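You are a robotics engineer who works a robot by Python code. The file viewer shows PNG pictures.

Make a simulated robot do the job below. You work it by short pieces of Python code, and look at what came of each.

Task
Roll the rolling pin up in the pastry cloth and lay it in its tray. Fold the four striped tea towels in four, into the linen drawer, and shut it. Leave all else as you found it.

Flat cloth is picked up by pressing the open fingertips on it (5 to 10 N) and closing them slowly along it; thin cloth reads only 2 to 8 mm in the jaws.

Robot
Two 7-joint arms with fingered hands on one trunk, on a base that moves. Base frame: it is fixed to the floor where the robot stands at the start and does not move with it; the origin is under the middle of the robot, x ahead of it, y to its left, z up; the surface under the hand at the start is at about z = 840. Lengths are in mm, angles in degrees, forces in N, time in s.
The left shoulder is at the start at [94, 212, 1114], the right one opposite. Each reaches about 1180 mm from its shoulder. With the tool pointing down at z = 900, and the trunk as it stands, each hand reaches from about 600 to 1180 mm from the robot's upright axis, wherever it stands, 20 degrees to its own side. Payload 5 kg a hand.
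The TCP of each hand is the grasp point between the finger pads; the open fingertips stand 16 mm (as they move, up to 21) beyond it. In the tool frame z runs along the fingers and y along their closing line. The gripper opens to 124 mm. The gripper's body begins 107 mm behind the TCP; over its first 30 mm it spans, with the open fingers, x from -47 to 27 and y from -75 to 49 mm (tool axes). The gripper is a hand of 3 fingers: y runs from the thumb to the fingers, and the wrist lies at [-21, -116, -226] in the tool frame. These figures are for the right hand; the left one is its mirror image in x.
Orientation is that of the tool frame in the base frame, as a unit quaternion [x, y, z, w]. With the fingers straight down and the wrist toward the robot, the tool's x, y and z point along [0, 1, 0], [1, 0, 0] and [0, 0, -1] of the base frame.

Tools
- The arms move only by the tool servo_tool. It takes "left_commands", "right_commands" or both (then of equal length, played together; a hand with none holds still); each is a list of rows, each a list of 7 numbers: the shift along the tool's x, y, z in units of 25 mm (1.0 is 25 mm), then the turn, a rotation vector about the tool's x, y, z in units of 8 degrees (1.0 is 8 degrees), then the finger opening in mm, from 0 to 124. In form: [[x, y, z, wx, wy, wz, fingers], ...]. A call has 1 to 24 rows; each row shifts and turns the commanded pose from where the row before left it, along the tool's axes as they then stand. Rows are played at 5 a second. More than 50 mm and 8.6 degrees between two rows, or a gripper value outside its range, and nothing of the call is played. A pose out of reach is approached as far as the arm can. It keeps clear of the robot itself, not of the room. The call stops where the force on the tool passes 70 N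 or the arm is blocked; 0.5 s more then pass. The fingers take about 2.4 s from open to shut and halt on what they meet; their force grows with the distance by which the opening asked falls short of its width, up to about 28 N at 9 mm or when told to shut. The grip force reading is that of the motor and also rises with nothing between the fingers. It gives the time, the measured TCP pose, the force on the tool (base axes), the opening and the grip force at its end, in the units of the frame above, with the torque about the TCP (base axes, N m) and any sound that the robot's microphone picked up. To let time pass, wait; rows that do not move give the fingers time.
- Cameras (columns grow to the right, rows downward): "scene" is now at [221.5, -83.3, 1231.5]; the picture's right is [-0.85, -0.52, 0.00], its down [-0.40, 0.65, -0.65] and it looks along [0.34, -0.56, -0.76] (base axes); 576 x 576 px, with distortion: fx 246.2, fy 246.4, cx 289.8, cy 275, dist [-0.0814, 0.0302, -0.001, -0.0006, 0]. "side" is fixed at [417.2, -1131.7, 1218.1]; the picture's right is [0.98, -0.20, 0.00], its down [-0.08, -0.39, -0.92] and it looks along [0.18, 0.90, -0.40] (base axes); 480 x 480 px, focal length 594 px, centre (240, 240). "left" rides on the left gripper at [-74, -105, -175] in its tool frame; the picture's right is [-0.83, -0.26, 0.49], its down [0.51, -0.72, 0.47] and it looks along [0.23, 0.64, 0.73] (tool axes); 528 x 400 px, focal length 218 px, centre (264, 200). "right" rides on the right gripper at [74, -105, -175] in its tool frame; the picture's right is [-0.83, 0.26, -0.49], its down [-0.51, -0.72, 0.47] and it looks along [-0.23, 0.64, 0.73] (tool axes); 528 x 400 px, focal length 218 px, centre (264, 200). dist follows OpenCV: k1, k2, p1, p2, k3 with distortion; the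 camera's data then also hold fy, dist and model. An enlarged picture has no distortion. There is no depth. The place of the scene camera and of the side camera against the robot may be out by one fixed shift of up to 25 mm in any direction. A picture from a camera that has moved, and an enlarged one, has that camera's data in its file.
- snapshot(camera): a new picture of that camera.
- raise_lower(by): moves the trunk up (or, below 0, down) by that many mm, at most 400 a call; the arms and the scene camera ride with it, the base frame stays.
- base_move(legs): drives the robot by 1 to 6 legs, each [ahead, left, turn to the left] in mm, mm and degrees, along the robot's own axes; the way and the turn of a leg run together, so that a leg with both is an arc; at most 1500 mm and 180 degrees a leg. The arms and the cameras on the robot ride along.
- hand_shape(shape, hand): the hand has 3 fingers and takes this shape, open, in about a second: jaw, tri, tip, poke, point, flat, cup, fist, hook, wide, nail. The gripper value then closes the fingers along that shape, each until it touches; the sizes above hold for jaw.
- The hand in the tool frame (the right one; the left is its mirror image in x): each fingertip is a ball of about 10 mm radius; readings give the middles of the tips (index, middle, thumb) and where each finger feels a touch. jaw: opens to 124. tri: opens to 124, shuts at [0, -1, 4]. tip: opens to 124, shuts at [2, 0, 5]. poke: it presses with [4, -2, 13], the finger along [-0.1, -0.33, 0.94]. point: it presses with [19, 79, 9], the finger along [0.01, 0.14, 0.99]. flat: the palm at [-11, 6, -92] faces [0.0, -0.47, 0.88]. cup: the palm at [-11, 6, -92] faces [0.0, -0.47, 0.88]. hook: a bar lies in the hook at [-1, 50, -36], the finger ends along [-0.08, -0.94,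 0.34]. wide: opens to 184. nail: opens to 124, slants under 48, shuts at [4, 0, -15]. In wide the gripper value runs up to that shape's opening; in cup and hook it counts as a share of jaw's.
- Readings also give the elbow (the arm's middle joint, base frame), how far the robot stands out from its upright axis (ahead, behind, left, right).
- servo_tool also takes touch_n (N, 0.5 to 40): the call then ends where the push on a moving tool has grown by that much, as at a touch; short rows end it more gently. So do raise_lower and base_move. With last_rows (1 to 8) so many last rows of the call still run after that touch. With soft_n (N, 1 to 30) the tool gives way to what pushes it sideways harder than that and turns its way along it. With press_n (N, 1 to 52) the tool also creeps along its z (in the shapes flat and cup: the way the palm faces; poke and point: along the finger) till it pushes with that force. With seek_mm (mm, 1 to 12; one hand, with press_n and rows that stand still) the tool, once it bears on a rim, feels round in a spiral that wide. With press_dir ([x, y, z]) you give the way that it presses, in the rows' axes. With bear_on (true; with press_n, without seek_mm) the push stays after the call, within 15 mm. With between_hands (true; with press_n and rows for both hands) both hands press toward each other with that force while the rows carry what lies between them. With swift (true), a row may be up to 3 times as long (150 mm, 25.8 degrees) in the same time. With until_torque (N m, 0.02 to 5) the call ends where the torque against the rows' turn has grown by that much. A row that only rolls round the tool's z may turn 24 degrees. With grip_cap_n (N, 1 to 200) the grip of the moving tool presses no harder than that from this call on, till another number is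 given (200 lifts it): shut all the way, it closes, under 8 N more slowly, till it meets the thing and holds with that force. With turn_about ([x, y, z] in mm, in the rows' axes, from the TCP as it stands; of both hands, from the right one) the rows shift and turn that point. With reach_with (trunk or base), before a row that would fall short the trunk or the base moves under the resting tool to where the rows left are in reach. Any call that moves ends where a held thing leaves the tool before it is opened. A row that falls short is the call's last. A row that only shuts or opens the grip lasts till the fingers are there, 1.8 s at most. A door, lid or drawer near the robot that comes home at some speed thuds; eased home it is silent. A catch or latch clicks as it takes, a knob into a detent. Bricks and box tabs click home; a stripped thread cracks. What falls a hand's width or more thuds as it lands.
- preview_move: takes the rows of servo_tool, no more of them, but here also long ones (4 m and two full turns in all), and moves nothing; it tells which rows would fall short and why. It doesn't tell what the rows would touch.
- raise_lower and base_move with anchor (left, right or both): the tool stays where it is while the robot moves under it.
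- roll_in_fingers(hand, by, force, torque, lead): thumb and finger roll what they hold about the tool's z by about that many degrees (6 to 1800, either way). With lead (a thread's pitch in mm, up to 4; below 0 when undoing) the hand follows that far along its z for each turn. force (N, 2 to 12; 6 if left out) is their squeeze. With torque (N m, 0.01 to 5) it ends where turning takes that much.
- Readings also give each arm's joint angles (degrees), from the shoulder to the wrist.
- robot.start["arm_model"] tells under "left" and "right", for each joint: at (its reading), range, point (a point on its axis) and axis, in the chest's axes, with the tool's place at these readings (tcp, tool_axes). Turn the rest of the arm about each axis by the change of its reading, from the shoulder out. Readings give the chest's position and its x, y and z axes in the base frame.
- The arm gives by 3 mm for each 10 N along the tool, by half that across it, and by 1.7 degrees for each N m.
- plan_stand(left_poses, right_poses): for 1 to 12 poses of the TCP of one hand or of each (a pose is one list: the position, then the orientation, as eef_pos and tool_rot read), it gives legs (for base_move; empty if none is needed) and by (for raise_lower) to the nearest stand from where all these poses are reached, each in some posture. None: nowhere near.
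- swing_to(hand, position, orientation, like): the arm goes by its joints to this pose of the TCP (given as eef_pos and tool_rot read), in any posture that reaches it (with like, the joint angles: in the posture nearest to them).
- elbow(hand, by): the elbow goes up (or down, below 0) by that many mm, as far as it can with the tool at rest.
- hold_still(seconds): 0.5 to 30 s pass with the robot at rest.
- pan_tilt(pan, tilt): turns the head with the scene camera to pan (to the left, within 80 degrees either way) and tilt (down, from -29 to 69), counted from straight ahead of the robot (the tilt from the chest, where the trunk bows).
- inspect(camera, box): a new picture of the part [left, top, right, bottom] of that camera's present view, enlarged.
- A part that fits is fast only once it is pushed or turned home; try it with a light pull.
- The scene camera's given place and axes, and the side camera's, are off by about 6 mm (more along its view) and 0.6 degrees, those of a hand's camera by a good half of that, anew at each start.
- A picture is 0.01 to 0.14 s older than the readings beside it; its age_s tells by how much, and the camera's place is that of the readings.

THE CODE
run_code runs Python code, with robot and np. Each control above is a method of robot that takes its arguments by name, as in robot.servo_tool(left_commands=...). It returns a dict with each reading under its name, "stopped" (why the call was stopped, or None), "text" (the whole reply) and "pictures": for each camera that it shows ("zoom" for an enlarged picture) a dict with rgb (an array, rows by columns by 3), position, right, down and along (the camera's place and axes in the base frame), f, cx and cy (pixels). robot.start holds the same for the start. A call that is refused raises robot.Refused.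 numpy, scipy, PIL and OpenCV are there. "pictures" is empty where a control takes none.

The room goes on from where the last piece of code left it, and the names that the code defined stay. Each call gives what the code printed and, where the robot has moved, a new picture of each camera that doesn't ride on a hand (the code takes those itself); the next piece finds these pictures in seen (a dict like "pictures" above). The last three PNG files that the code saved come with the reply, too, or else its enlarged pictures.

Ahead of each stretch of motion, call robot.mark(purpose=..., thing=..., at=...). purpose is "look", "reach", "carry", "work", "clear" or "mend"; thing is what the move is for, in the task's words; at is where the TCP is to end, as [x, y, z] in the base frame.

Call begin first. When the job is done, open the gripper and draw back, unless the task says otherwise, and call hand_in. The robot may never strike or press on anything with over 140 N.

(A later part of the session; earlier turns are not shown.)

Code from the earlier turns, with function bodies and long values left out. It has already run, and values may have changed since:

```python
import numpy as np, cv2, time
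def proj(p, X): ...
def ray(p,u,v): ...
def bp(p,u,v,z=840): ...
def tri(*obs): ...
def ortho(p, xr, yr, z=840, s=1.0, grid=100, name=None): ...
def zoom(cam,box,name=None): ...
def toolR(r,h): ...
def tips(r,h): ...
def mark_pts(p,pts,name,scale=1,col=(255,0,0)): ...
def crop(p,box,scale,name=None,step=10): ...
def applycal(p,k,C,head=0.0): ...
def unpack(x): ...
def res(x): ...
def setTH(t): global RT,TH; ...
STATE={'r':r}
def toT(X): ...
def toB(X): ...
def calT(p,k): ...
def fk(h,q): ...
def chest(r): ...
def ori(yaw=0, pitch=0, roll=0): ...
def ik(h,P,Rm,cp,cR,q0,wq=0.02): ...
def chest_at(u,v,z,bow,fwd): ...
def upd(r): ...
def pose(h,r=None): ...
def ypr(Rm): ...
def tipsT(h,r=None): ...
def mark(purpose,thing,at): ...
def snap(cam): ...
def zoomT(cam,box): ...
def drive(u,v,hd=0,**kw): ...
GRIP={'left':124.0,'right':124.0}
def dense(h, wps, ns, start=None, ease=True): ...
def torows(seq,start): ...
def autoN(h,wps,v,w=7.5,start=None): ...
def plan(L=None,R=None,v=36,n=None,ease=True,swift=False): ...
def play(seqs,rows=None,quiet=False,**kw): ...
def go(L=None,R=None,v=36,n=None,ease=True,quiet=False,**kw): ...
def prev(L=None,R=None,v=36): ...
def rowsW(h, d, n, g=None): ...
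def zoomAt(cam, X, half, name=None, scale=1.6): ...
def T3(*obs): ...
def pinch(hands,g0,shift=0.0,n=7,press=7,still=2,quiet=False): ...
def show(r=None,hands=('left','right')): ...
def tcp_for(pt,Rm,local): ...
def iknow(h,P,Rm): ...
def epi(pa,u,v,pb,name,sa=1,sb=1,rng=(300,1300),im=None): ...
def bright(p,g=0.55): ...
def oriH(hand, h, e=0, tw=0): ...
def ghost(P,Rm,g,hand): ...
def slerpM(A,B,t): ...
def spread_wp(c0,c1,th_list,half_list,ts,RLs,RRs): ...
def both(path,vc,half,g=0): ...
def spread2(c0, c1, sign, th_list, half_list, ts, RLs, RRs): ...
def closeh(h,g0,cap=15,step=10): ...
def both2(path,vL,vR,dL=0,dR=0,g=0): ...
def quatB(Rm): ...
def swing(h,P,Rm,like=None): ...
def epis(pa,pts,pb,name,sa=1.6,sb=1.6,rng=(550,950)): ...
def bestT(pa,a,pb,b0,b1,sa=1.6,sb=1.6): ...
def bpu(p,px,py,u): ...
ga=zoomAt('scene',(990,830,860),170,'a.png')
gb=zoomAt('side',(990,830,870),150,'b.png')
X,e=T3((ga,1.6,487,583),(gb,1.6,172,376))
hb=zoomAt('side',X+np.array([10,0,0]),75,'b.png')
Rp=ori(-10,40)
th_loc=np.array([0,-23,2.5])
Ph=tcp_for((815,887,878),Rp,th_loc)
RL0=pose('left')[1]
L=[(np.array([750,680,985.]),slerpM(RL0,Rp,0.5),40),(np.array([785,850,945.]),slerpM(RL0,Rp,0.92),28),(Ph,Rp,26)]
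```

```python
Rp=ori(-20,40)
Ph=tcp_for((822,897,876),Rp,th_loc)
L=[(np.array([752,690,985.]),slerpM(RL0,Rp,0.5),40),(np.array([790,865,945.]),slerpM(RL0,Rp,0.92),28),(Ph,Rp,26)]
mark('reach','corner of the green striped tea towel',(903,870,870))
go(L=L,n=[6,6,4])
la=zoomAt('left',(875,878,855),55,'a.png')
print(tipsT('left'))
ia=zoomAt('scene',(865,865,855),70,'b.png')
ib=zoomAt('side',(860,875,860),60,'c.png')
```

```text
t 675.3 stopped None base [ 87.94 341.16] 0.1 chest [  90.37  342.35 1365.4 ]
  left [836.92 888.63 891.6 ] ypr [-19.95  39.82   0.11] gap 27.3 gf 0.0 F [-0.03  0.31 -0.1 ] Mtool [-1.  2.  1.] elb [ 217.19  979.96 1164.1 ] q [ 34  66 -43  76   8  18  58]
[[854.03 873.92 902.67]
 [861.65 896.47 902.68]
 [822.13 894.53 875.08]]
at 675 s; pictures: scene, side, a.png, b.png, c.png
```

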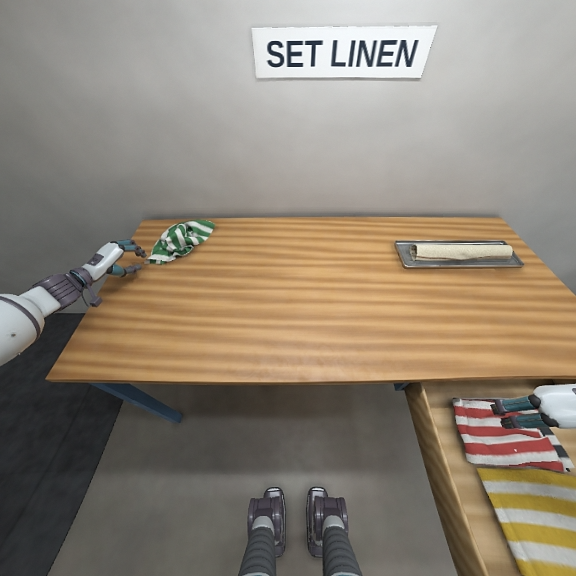

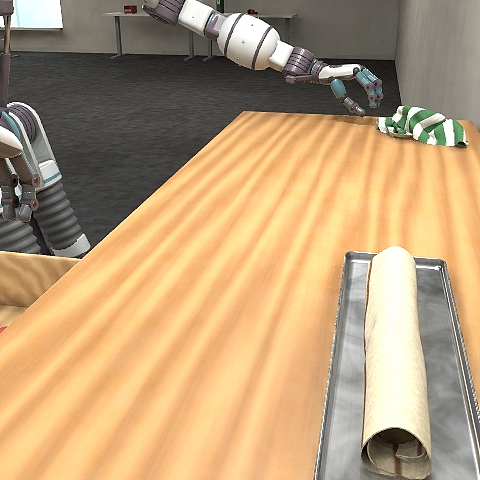

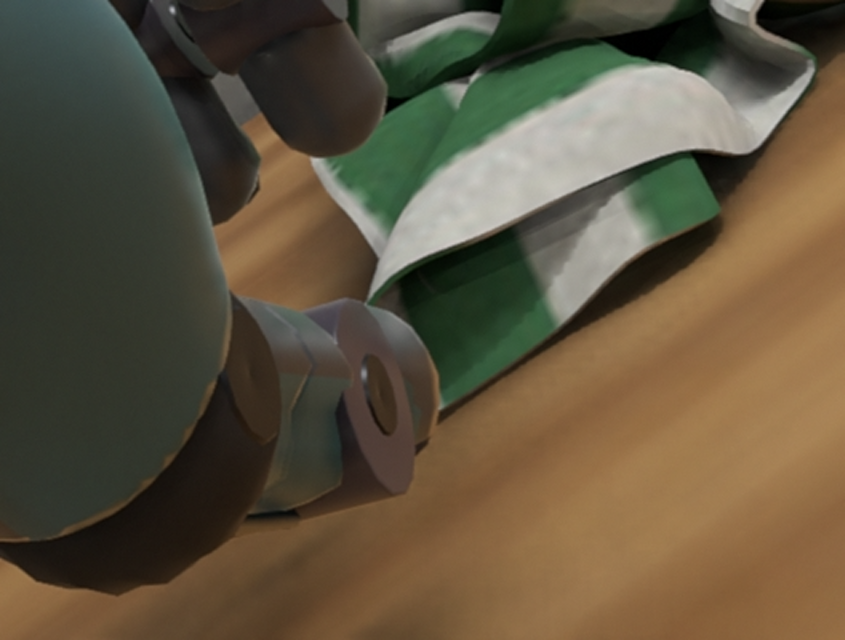

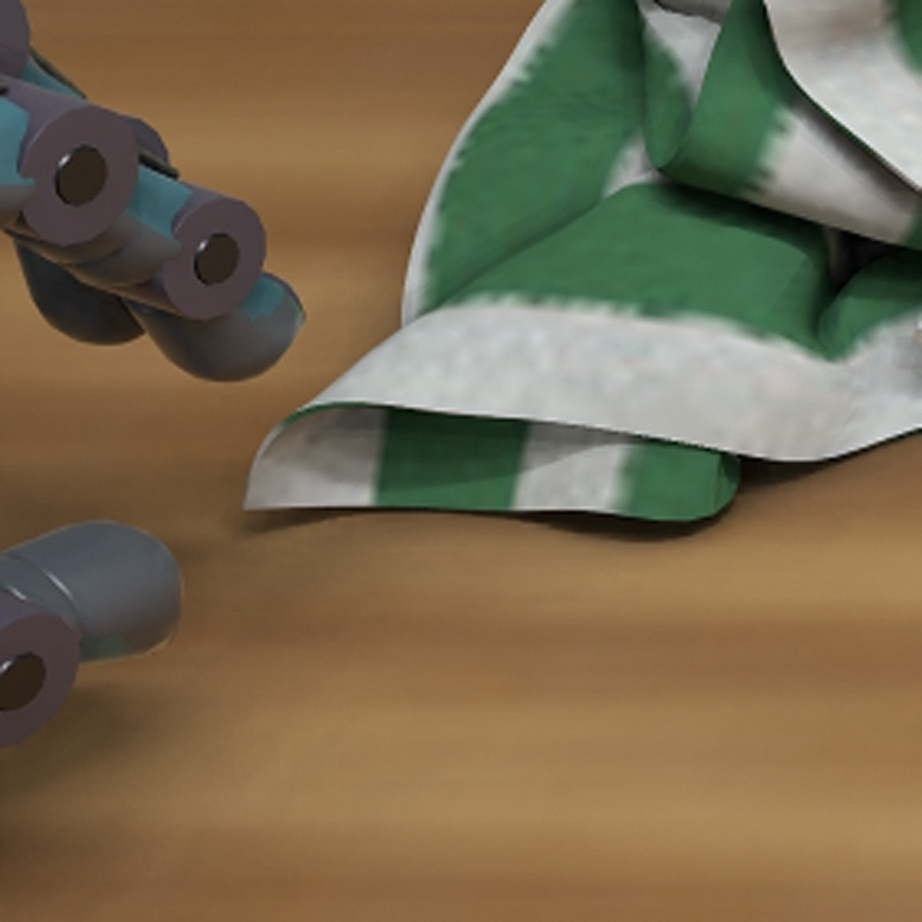

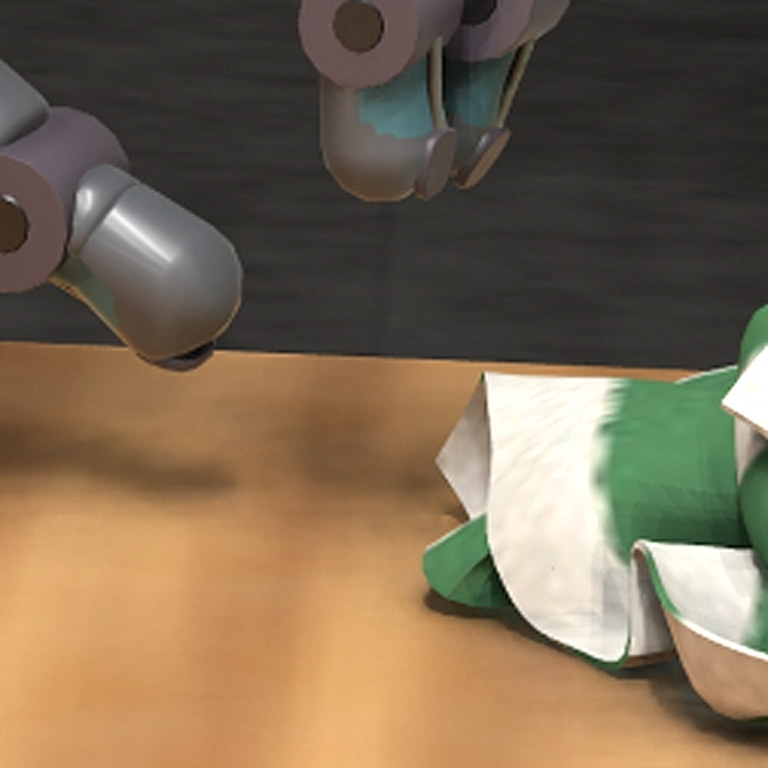

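```python
tp=tipsT('left')
print('thumb in scene',proj(ia,tp[2])*1.6,'side',proj(ib,tp[2])*1.6,'left',proj(la,tp[2])*1.6)
print('index in scene',proj(ia,tp[0])*1.6,'side',proj(ib,tp[0])*1.6,'left',proj(la,tp[0])*1.6)
for a,b in [((440,408),(375,507)),((557,326),(512,512)),((655,243),(617,515)),((745,154),(800,461)),((815,62),(985,410))]:
    print(T3((la,1.6,*a),(ia,1.6,*b)), bp(la,a[0]/1.6,a[1]/1.6,843))
edgeL=[(370,299),(390,277),(420,261),(460,245),(510,223),(560,198),(610,177),(660,158),(700,152)]
edgeS=np.array([(262,445),(285,417),(315,405),(350,402),(400,407),(460,412),(530,421),(600,431),(670,441),(740,455),(800,461)],float)
for a in edgeL:
    best=None
    for i in range(len(edgeS)-1):
        for t in np.linspace(0,1,21):
            b=edgeS[i]+(edgeS[i+1]-edgeS[i])*t
            X,e=T3((la,1.6,*a),(ia,1.6,*b))
            uv=proj(la,X)*1.6; err=np.linalg.norm(uv-np.array(a))
            if best is None or err<best[0]: best=(err,X,b)
    print(a,np.round(best[0],1),best[1],np.round(proj(ib,best[1])*1.6))
```

```text
thumb in scene [123.59 587.  ] side [160.58 259.75] left [343.79 404.97]
index in scene [251.31 315.05] side [380.73 114.78] left [314.94 108.84]
(array([865.32, 884.28, 846.4 ]), array([0.5, 0.5])) [871.48 884.01 843.  ]
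(array([863.47, 860.71, 846.75]), array([0.6, 0.6])) [870.13 859.72 843.  ]
(array([858.96, 840.15, 850.5 ]), array([0.7, 0.7])) [873.42 836.95 843.  ]
(array([872.97, 815.56, 847.68]), array([1.1, 1.1])) [880.79 812.68 843.  ]
(array([886.91, 790.16, 846.54]), array([0.1, 0.1])) [895.25 787.15 843.  ]
(370, 299) 0.2 [870.15 883.32 866.54] [467. 341.]
(390, 277) 0.1 [868.41 878.57 868.31] [456. 336.]
(420, 261) 0.4 [868.12 873.01 867.66] [454. 347.]
(460, 245) 0.3 [869.24 865.89 865.38] [459. 371.]
(510, 223) 0.2 [869.75 856.7  863.06] [461. 399.]
(560, 198) 0.2 [869.12 847.31 861.68] [455. 420.]
(610, 177) 0.5 [869.29 838.07 859.33] [455. 448.]
(660, 158) 0.2 [869.07 829.1  857.01] [451. 476.]
(700, 152) 0.1 [870.55 822.22 852.93] [458. 513.]
at 675 s; pictures: none, as the robot has not moved
```

```python
Rq=ori(-20,50)
th_loc=np.array([0,-22.5,2.0])
pts=[(845,886,864),(860,880,858.5),(872,876,858)]
Rs=[ori(-20,46),Rq,Rq]
L=[(tcp_for(p,R_,th_loc),R_,26) for p,R_ in zip(pts,Rs)]
go(L=L,n=[3,3,3],touch_n=6)
print(tipsT('left'))
la=zoomAt('left',(880,872,860),55,'a.png')
ia=zoomAt('scene',(875,870,860),60,'b.png')
ib=zoomAt('side',(875,875,860),55,'c.png')
```

```text
t 677.9 stopped None base [ 87.94 341.16] 0.1 chest [  92.79  341.57 1366.3 ]
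  left [883.31 874.91 878.3 ] ypr [-19.68  49.65  -0.29] gap 27.6 gf 0.1 F [0.14 0.17 0.1 ] Mtool [ 2. -2.  3.] elb [ 248.67  932.13 1099.2 ] q [ 34  55 -36  65   9  27  50]
[[898.37 861.   892.85]
 [906.01 883.55 892.66]
 [870.17 879.17 857.88]]
at 678 s; pictures: scene, side, a.png, b.png, c.png
```

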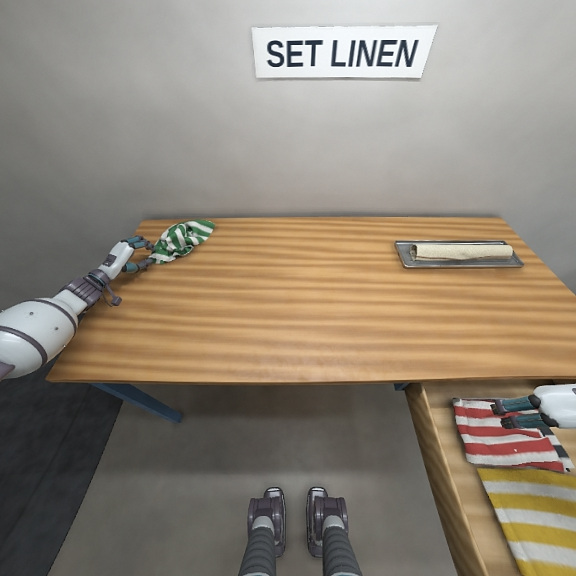

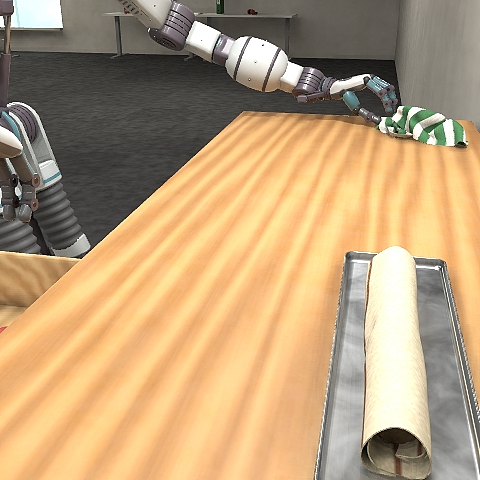

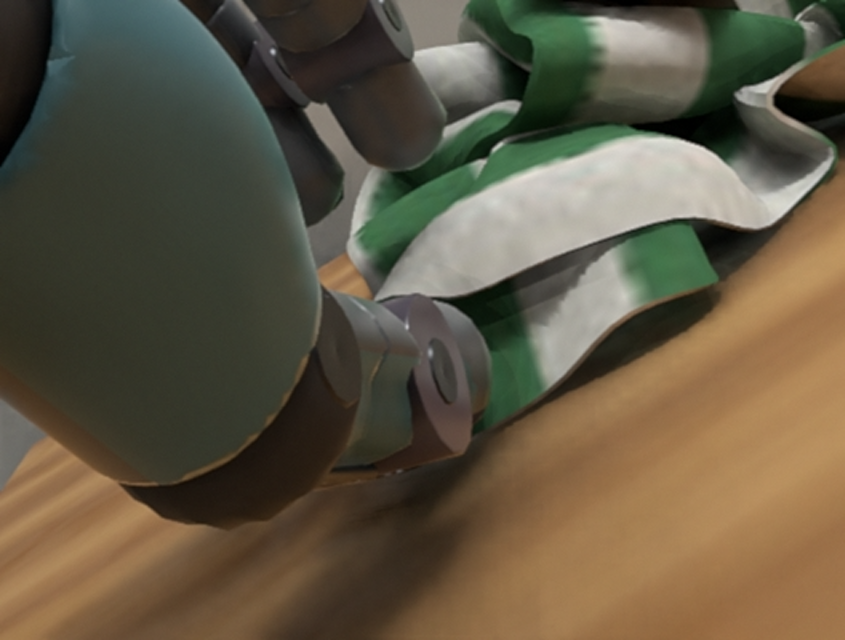

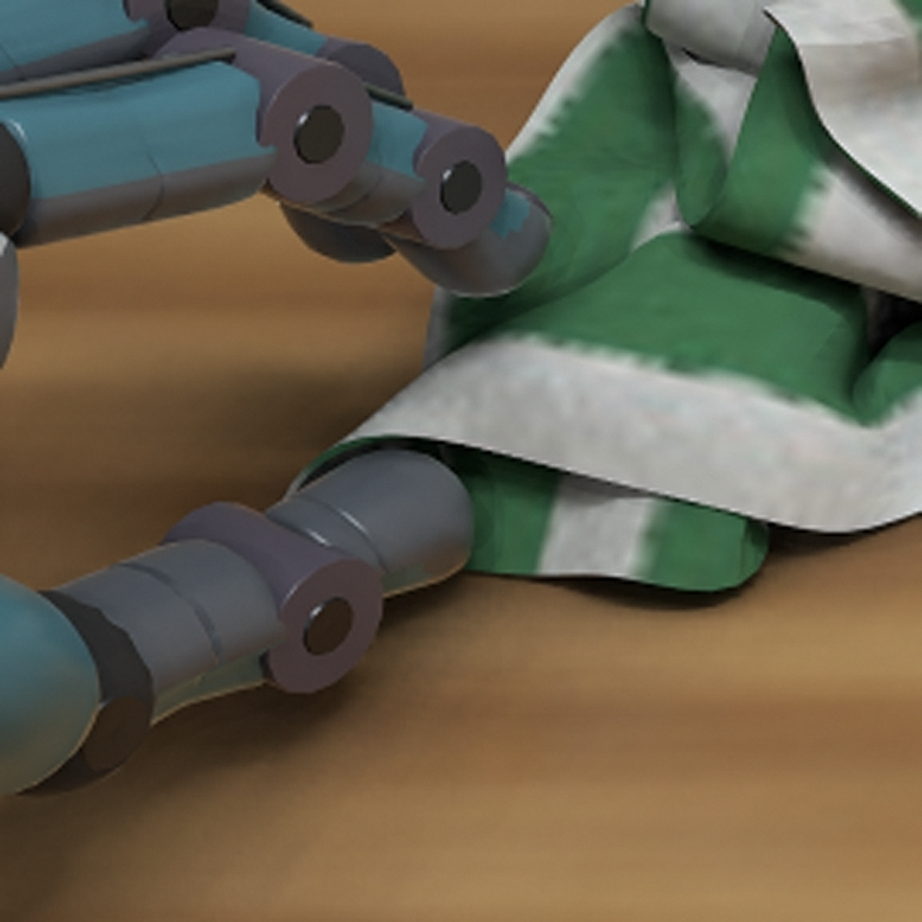

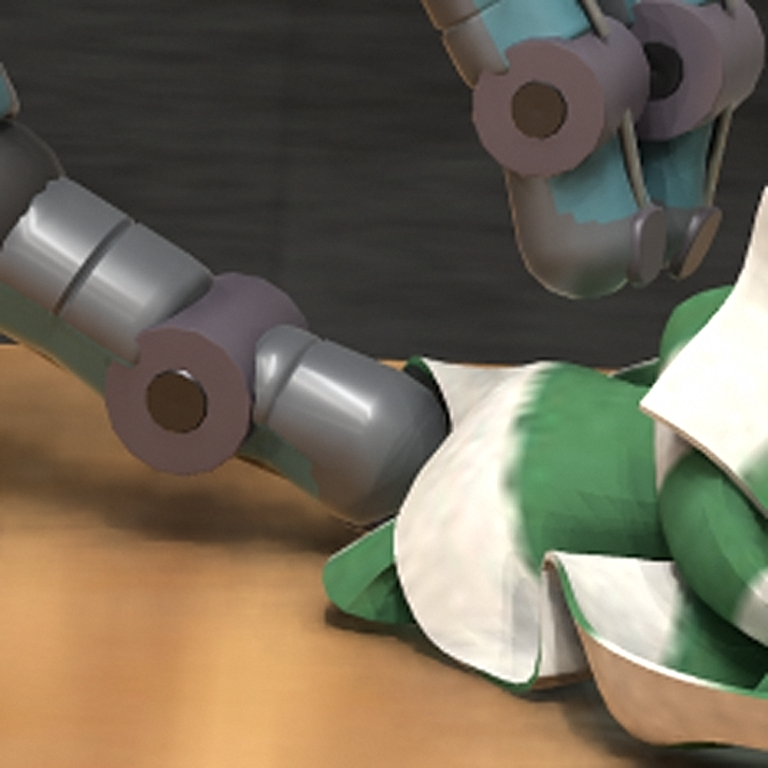

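```python
L=[(tcp_for((879,875,856.5),Rq,th_loc),Rq,26),(tcp_for((888,872,856.5),Rq,th_loc),Rq,26)]
go(L=L,n=[2,3],touch_n=6)
print(tipsT('left'))
la=zoomAt('left',(885,870,862),55,'a.png')
ia=zoomAt('scene',(880,870,860),60,'b.png')
ib=zoomAt('side',(885,875,860),55,'c.png')
```

```text
t 679.3 stopped None base [ 87.94 341.16] 0.1 chest [  92.7   341.53 1366.3 ]
  left [899.39 866.09 873.6 ] ypr [-20.3   50.19   0.03] gap 27.7 gf 0.1 F [ 0.43 -0.47 -0.8 ] Mtool [ 1. -0. -1.] elb [ 266.72  921.34 1096.8 ] q [ 37  53 -38  62   7  28  50]
[[914.21 852.08 888.3 ]
 [922.   874.58 888.19]
 [886.48 870.44 853.05]]
at 679 s; pictures: scene, side, a.png, b.png, c.png
```

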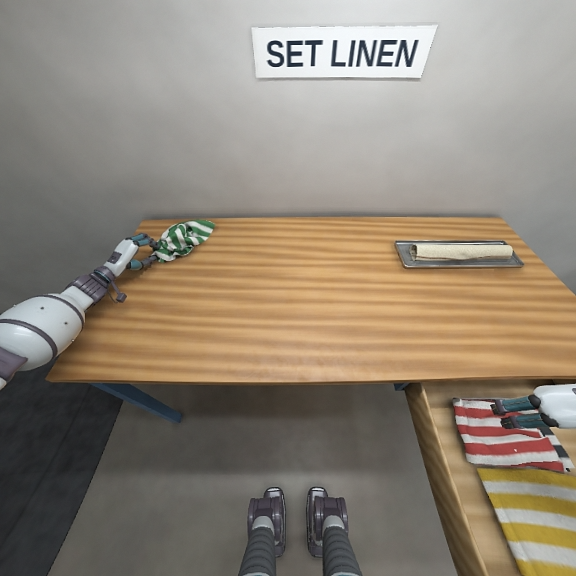

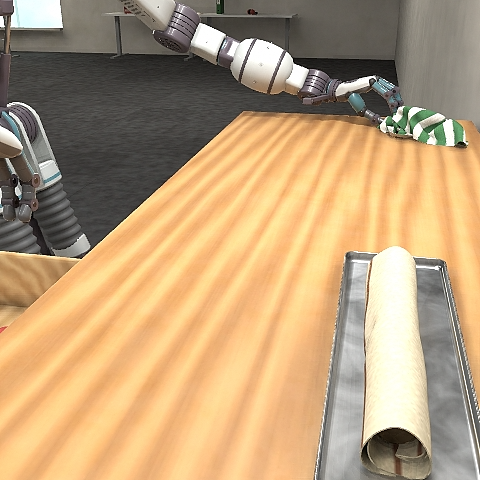

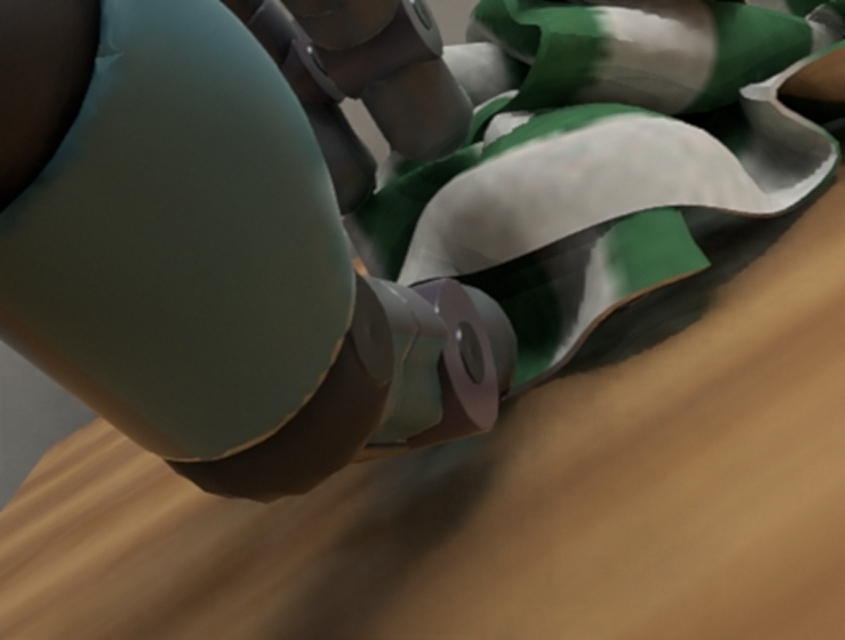

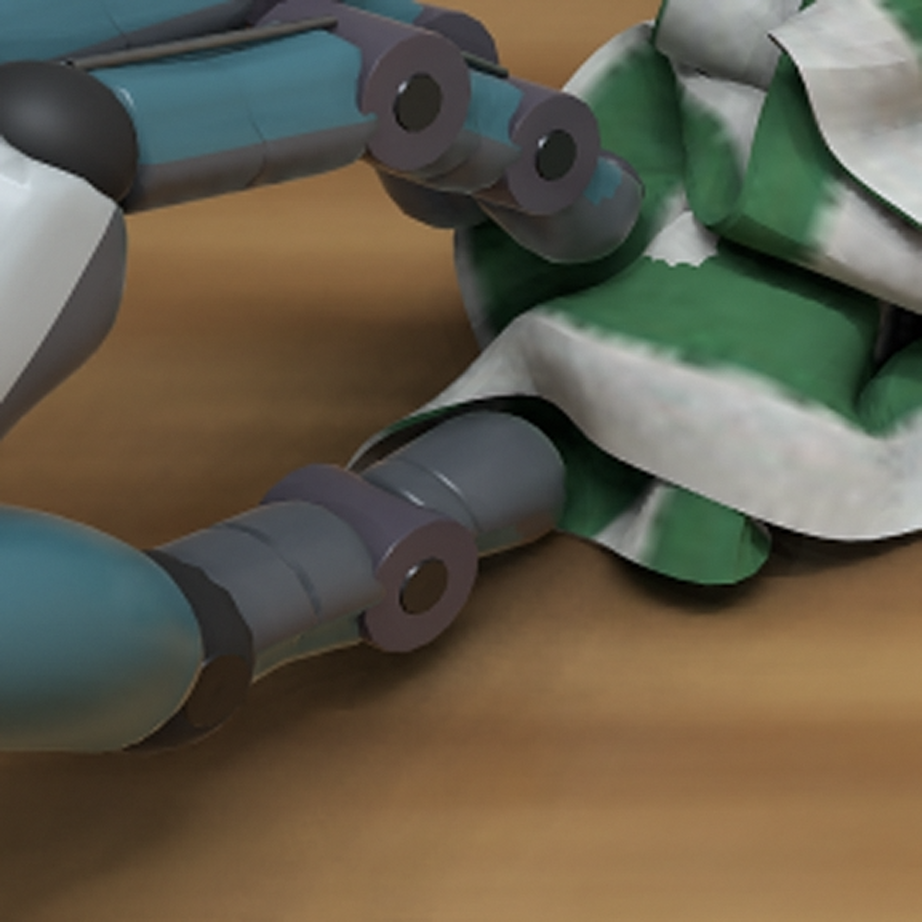

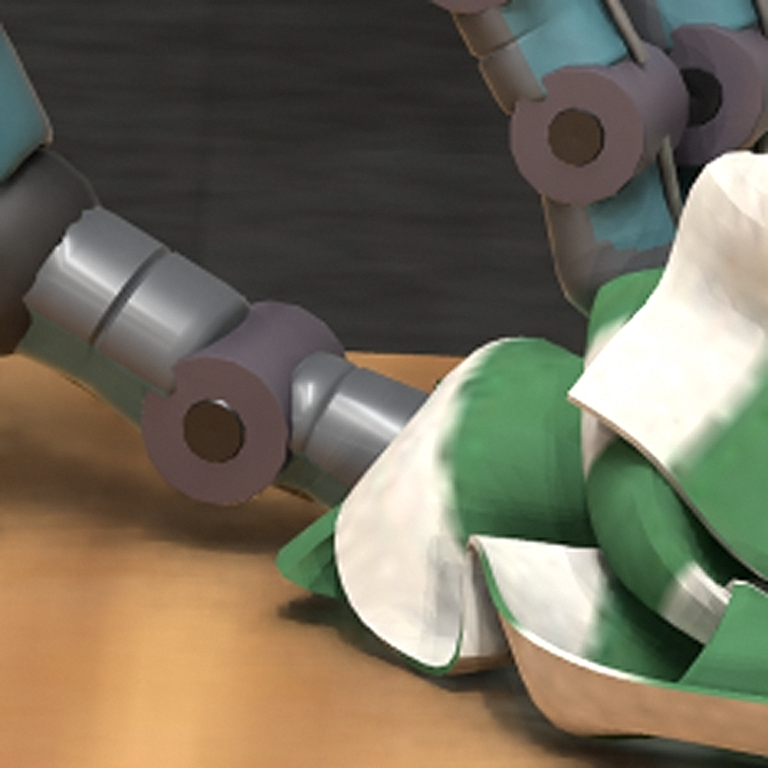

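```python
L=[(tcp_for((889,872,864),Rq,th_loc),ori(-20,51),26),(tcp_for((894,871,872),ori(-20,53),th_loc),ori(-20,53),26)]
go(L=L,n=[2,3])
print(tipsT('left'))
la=zoomAt('left',(890,870,872),55,'a.png')
ia=zoomAt('scene',(885,870,870),60,'b.png')
ib=zoomAt('side',(890,875,870),55,'c.png')
```

```text
t 680.9 stopped None base [ 87.94 341.16] 0.1 chest [  92.53  341.67 1366.3 ]
  left [906.08 867.54 892.7 ] ypr [-20.1   53.16   0.35] gap 27.8 gf 0.0 F [ 0.49  0.87 -0.2 ] Mtool [ 1.  2. -5.] elb [ 268.67  915.97 1092.4 ] q [ 36  52 -35  62   8  29  49]
[[920.25 853.86 908.32]
 [927.87 876.42 908.27]
 [894.18 871.48 871.47]]
at 681 s; pictures: scene, side, a.png, b.png, c.png
```

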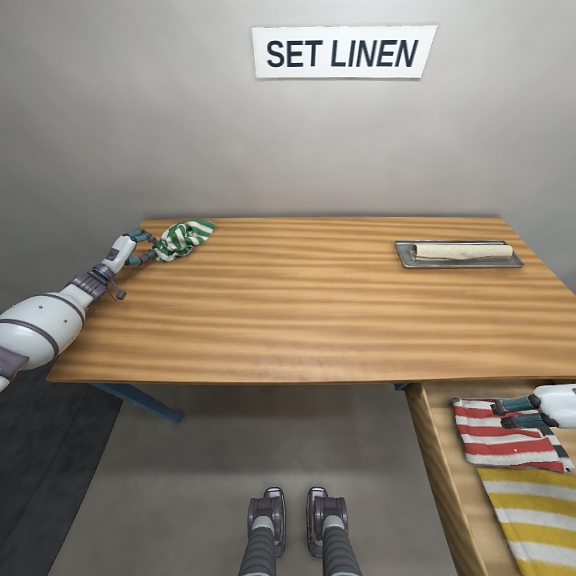

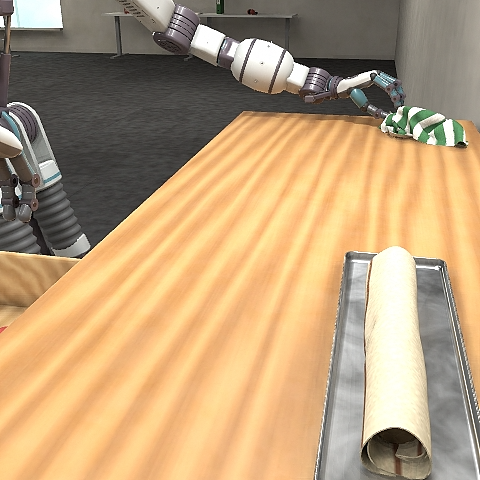

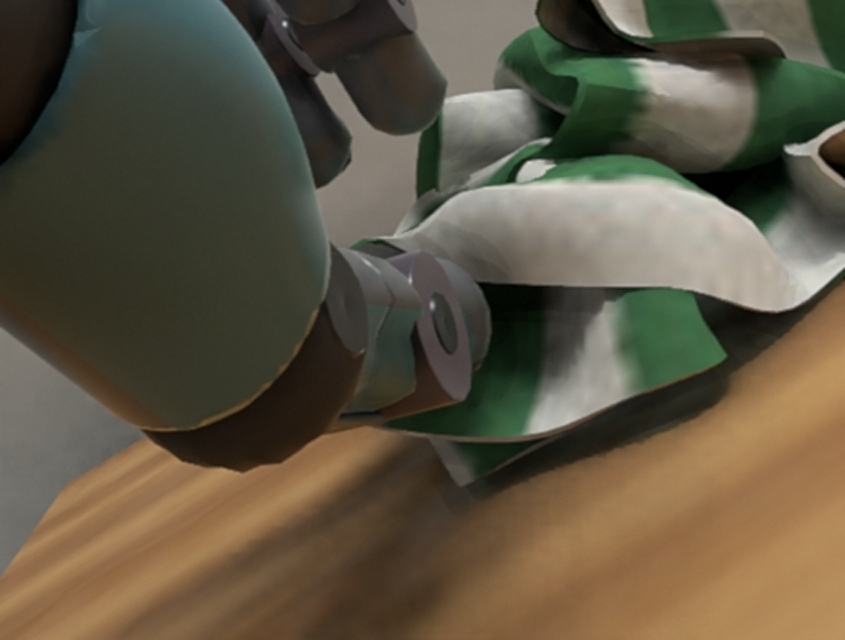

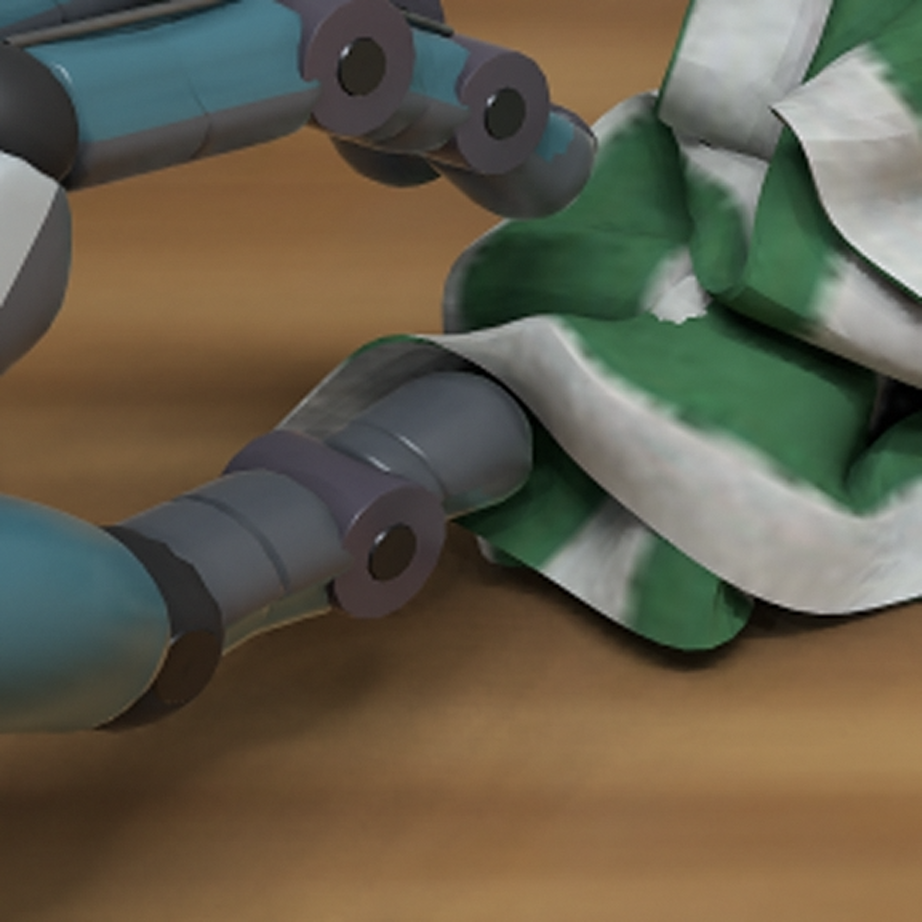

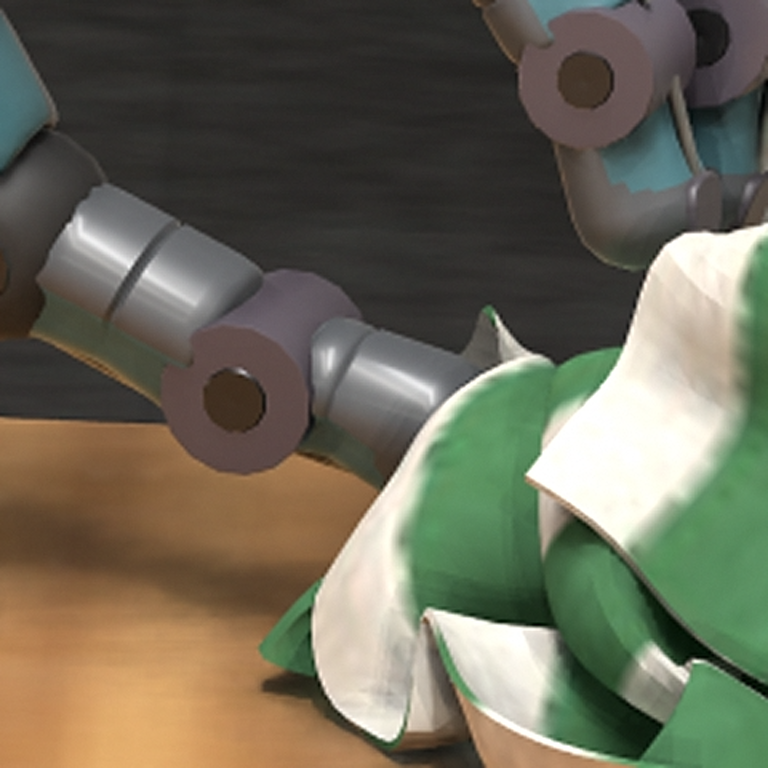

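```python
tp=tipsT('left')
print('thumb in scene',proj(ia,tp[2])*1.6,'side',proj(ib,tp[2])*1.6,'left',proj(la,tp[2])*1.6)
print('W',T3((ia,1.6,395,337),(la,1.6,372,238)),T3((ia,1.6,395,337),(ib,1.6,490,308-27)))
print('floor g/w',T3((ia,1.6,543,572),(la,1.6,527,441)))
print('under tip',T3((ia,1.6,492,562),(la,1.6,465,485)))
for z in (865,870,875,880,885): print(z,bp(ia,280/1.6,430/1.6,z),bp(ia,445/1.6,300/1.6,z))
zz=zoomAt('scene',(885,885,875),32,'a.png')
z3=zoomAt('left',(885,880,872),30,'b.png')
```

```text
thumb in scene [474.11 434.39] side [420.7  396.38] left [415.7  325.24]
W (array([894.54, 872.59, 890.34]), array([2.9, 2.9])) (array([902.27, 880.61, 886.  ]), array([0.5, 0.5]))
floor g/w (array([884.48, 865.74, 848.82]), array([1.3, 1.3]))
under tip (array([890.46, 878.07, 845.76]), array([0.6, 0.6]))
865 [902.3  908.74 865.  ] [932.45 893.26 865.  ]
870 [897.16 904.36 870.  ] [927.08 889.   870.  ]
875 [892.03 899.97 875.  ] [921.71 884.74 875.  ]
880 [886.9  895.59 880.  ] [916.34 880.48 880.  ]
885 [881.77 891.21 885.  ] [910.97 876.22 885.  ]
at 681 s; pictures: a.png, b.png
```

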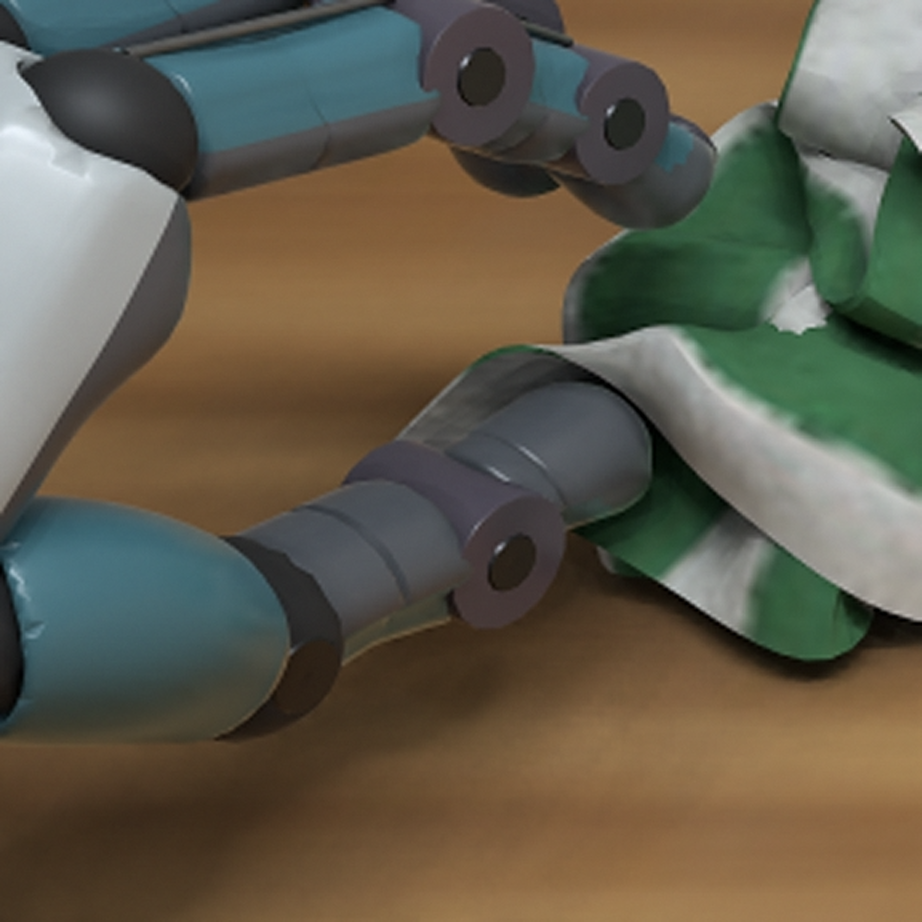

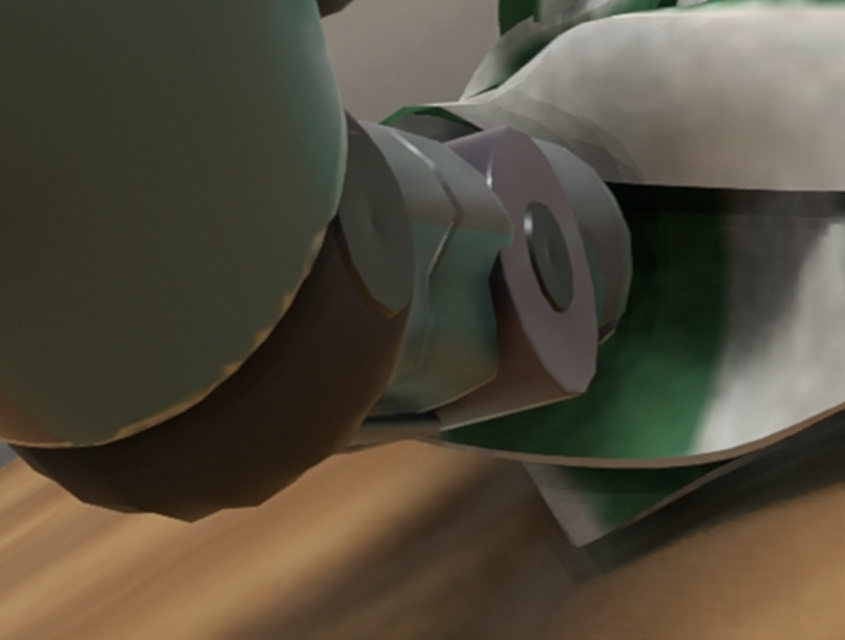

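```python
Ra=pose('left')[1]; Rb=oriH('left',-30,-22)
th=tipsT('left')[2]+np.array([0,0,0.5])
L=[]
for t,g in ((0.2,32),(0.45,36),(0.72,36),(1.0,36)):
    R_=slerpM(Ra,Rb,t); L.append((tcp_for(th,R_,(0,-g/2-9.5,2)),R_,g))
prev(L=L); print(iknow('left',L[-1][0],Rb))
for P_,R_,g in L: print(np.round(ghost(P_,R_,g,'left')).tolist())
```

```text
every row is in reach
left [906. 896. 873.] q [ 23.  35.  -3.  74.  28. -15.  84.] err 0.0 elbow [227. 829. 987.] wrist [660. 904. 937.]
[ 23.08  35.38  -2.57  74.15  27.93 -14.91  83.92]
[[927.0, 867.0, 912.0], [932.0, 890.0, 906.0], [895.0, 871.0, 871.0], [912.0, 873.0, 890.0]]
[[933.0, 887.0, 910.0], [934.0, 906.0, 896.0], [895.0, 871.0, 871.0], [914.0, 882.0, 888.0]]
[[932.0, 905.0, 897.0], [928.0, 918.0, 877.0], [895.0, 871.0, 871.0], [913.0, 890.0, 881.0]]
[[927.0, 917.0, 878.0], [919.0, 921.0, 856.0], [895.0, 871.0, 872.0], [910.0, 894.0, 871.0]]
at 681 s; pictures: scene, side
```

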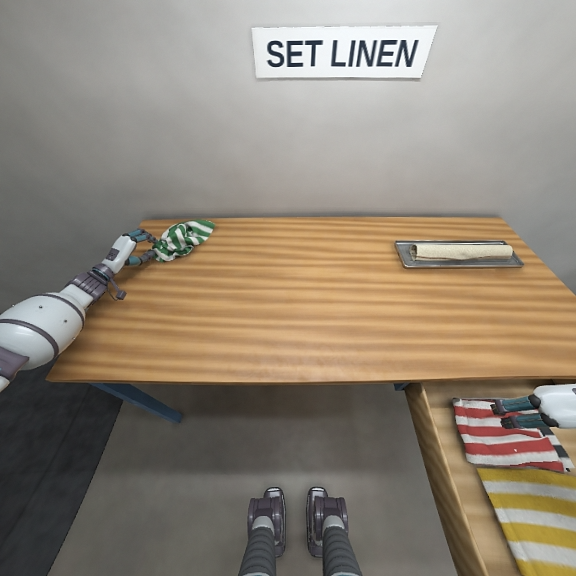

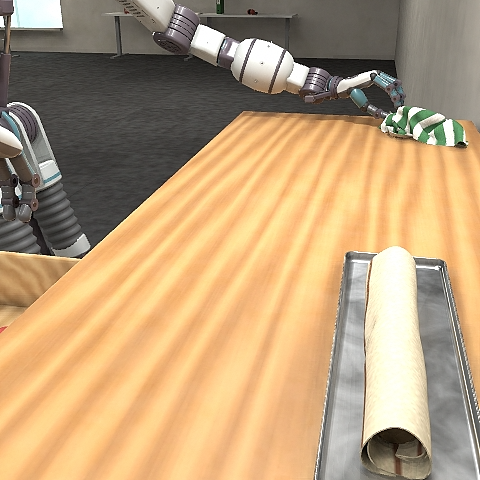

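```python
L=[]
for t,g in ((0.2,32),(0.45,36),(0.7,36),(0.92,36)):
    R_=slerpM(Ra,Rb,t); L.append((tcp_for(th,R_,(0,-g/2-9.5,2)),R_,g))
go(L=L,n=[3,3,3,4])
print(tipsT('left'))
la=zoomAt('left',(900,885,872),50,'a.png')
ia=zoomAt('scene',(895,885,870),60,'b.png')
ib=zoomAt('side',(895,880,870),50,'c.png')
```

```text
t 684.1 stopped None base [ 87.94 341.16] 0.1 chest [  92.57  341.58 1366.3 ]
  left [906.76 894.77 875.7 ] ypr [ 57.21   6.31 -66.28] gap 36.0 gf 0.2 F [ 0.06  0.36 -0.4 ] Mtool [2. 1. 2.] elb [226.88 824.46 983.2 ] q [ 23  35  -2  73  35 -12  70]
[[927.31 912.77 883.85]
 [920.98 920.48 861.68]
 [893.51 870.95 871.47]]
at 684 s; pictures: scene, side, a.png, b.png, c.png
```

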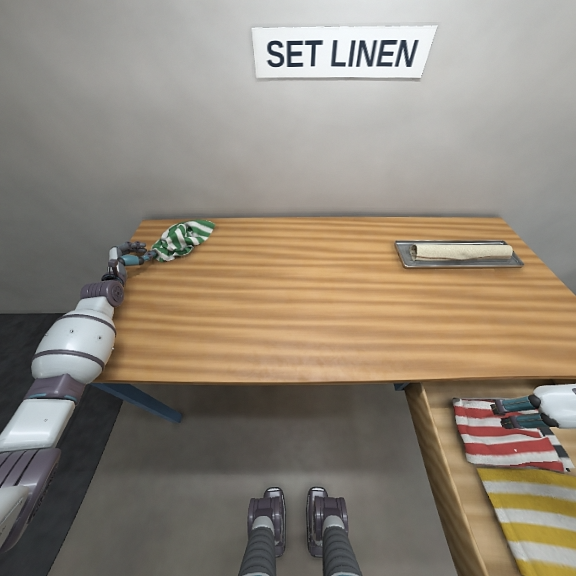

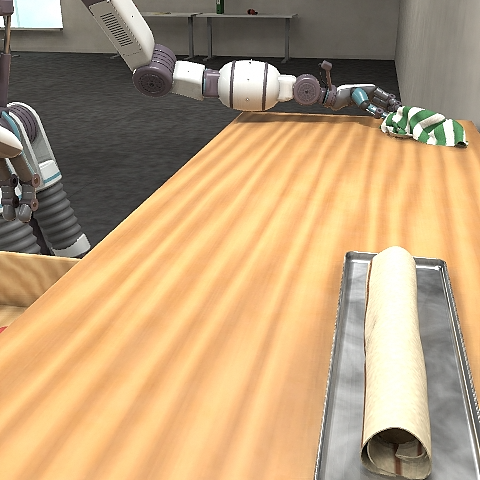

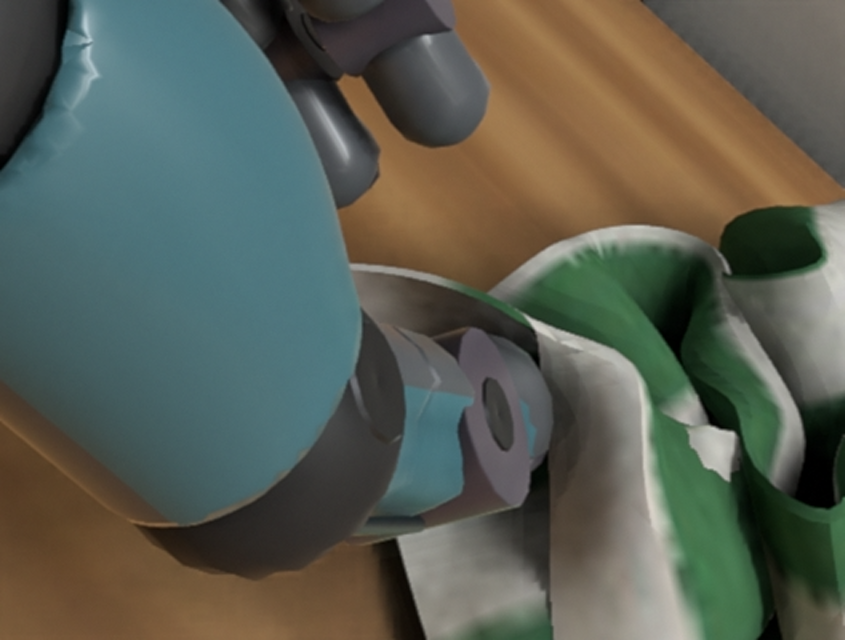

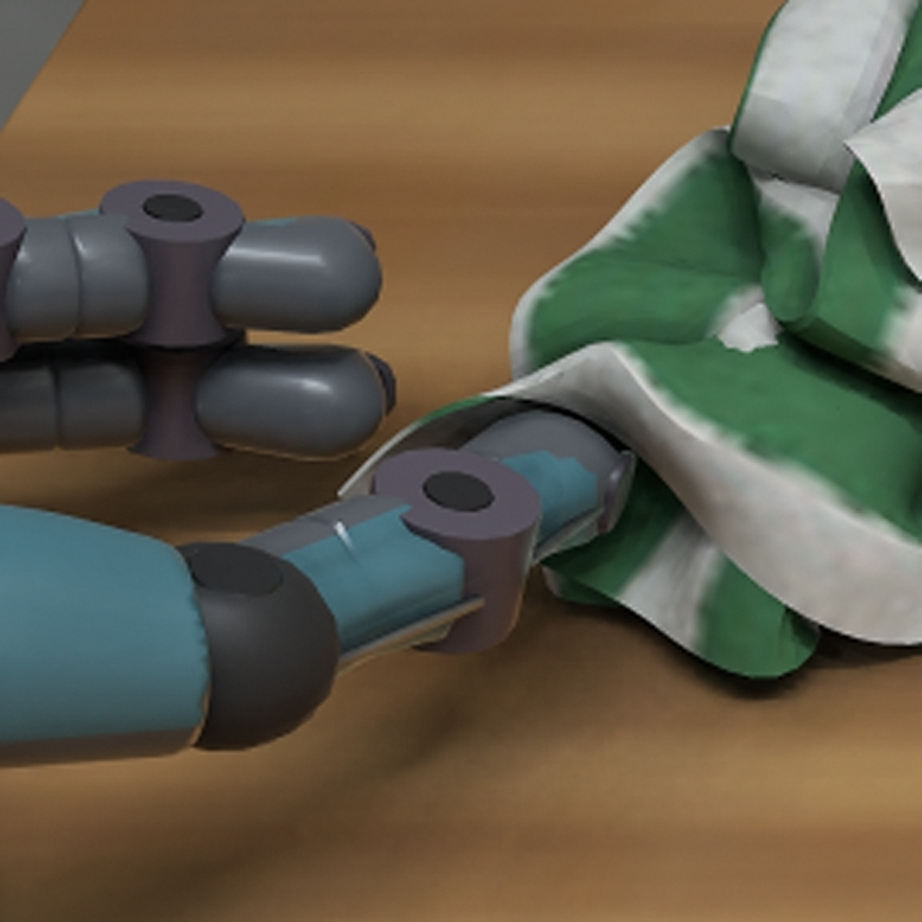

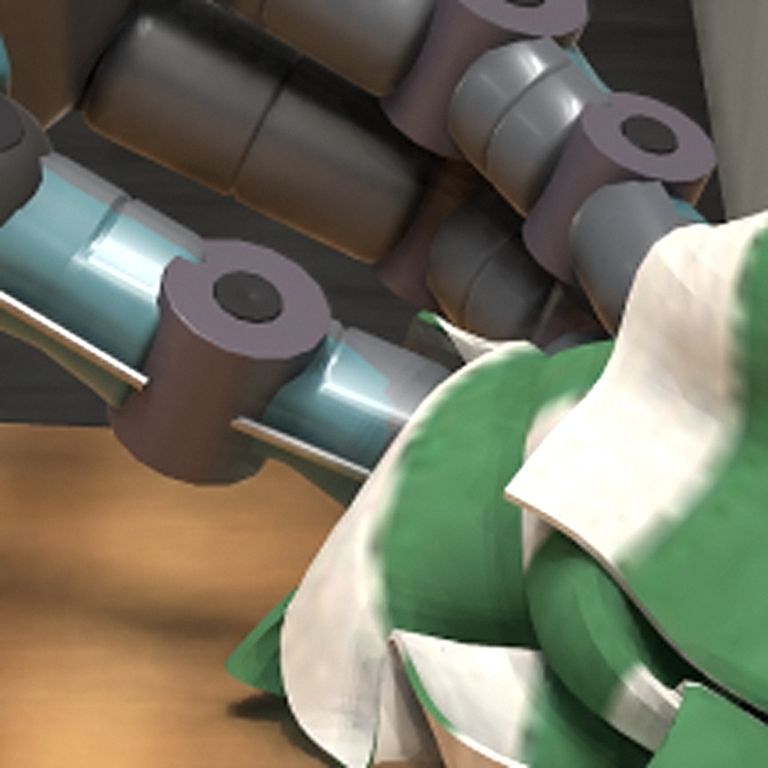

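```python
Rc=pose('left')[1]; th=tipsT('left')[2]
Pf=th+Rc[:,1]*12.5+Rc[:,2]*0.5
print(Pf)
P0=pose('left')[0]
go(L=[(P0+(Pf-P0)*0.5,Rc,20),(Pf,Rc,4),(Pf,Rc,0)],n=[3,3,3],ease=False,grip_cap_n=15,quiet=True)
r=STATE['r']; print(r['stopped'],r['left_finger_gap'],r['left_gripper_force'])
if r['stopped'] or r['left_gripper_force']<10: closeh('left',5)
GRIP['left']=0.0
show(hands=('left',)); print(tipsT('left'),STATE['r']['left_fingertips'])
la=zoomAt('left',(900,885,872),50,'a.png')
ia=zoomAt('scene',(895,885,870),60,'b.png')
```

```text
[900.63 881.16 872.65]
None 0.0 6.6
t 687.6 stopped None base [ 87.94 341.16] 0.1 chest [  92.57  341.58 1366.3 ]
  left [901.26 882.03 872.6 ] ypr [ 57.27   6.22 -66.44] gap 0.0 gf 15.4 F [-0.6  -1.36 -0.1 ] Mtool [ 1. -1.  1.] elb [216.06 815.81 974.9 ] q [ 22  33   0  75  33 -13  70]
    left_mean force [-0.01, 0.08, 0.29]
    right_mean force [0.0, -0.03, -0.08]
[[-10.2, 2.6, 5.0], [14.5, 1.8, 5.0], [0.2, -10.3, 4.4]]
t 687.6 stopped None base [ 87.94 341.16] 0.1 chest [  92.57  341.58 1366.3 ]
  left [901.26 882.03 872.6 ] ypr [ 57.27   6.22 -66.44] gap 0.0 gf 15.4 F [-0.6  -1.36 -0.1 ] Mtool [ 1. -1.  1.] elb [216.06 815.81 974.9 ] q [ 22  33   0  75  33 -13  70]
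    left_mean force [-0.01, 0.08, 0.29]
    right_mean force [0.0, -0.03, -0.08]
[[909.52 878.86 880.19]
 [902.11 885.59 857.59]
 [899.17 871.46 869.55]] [[-10.2, 2.6, 5.0], [14.5, 1.8, 5.0], [0.2, -10.3, 4.4]]
at 688 s; pictures: scene, side, a.png, b.png
```

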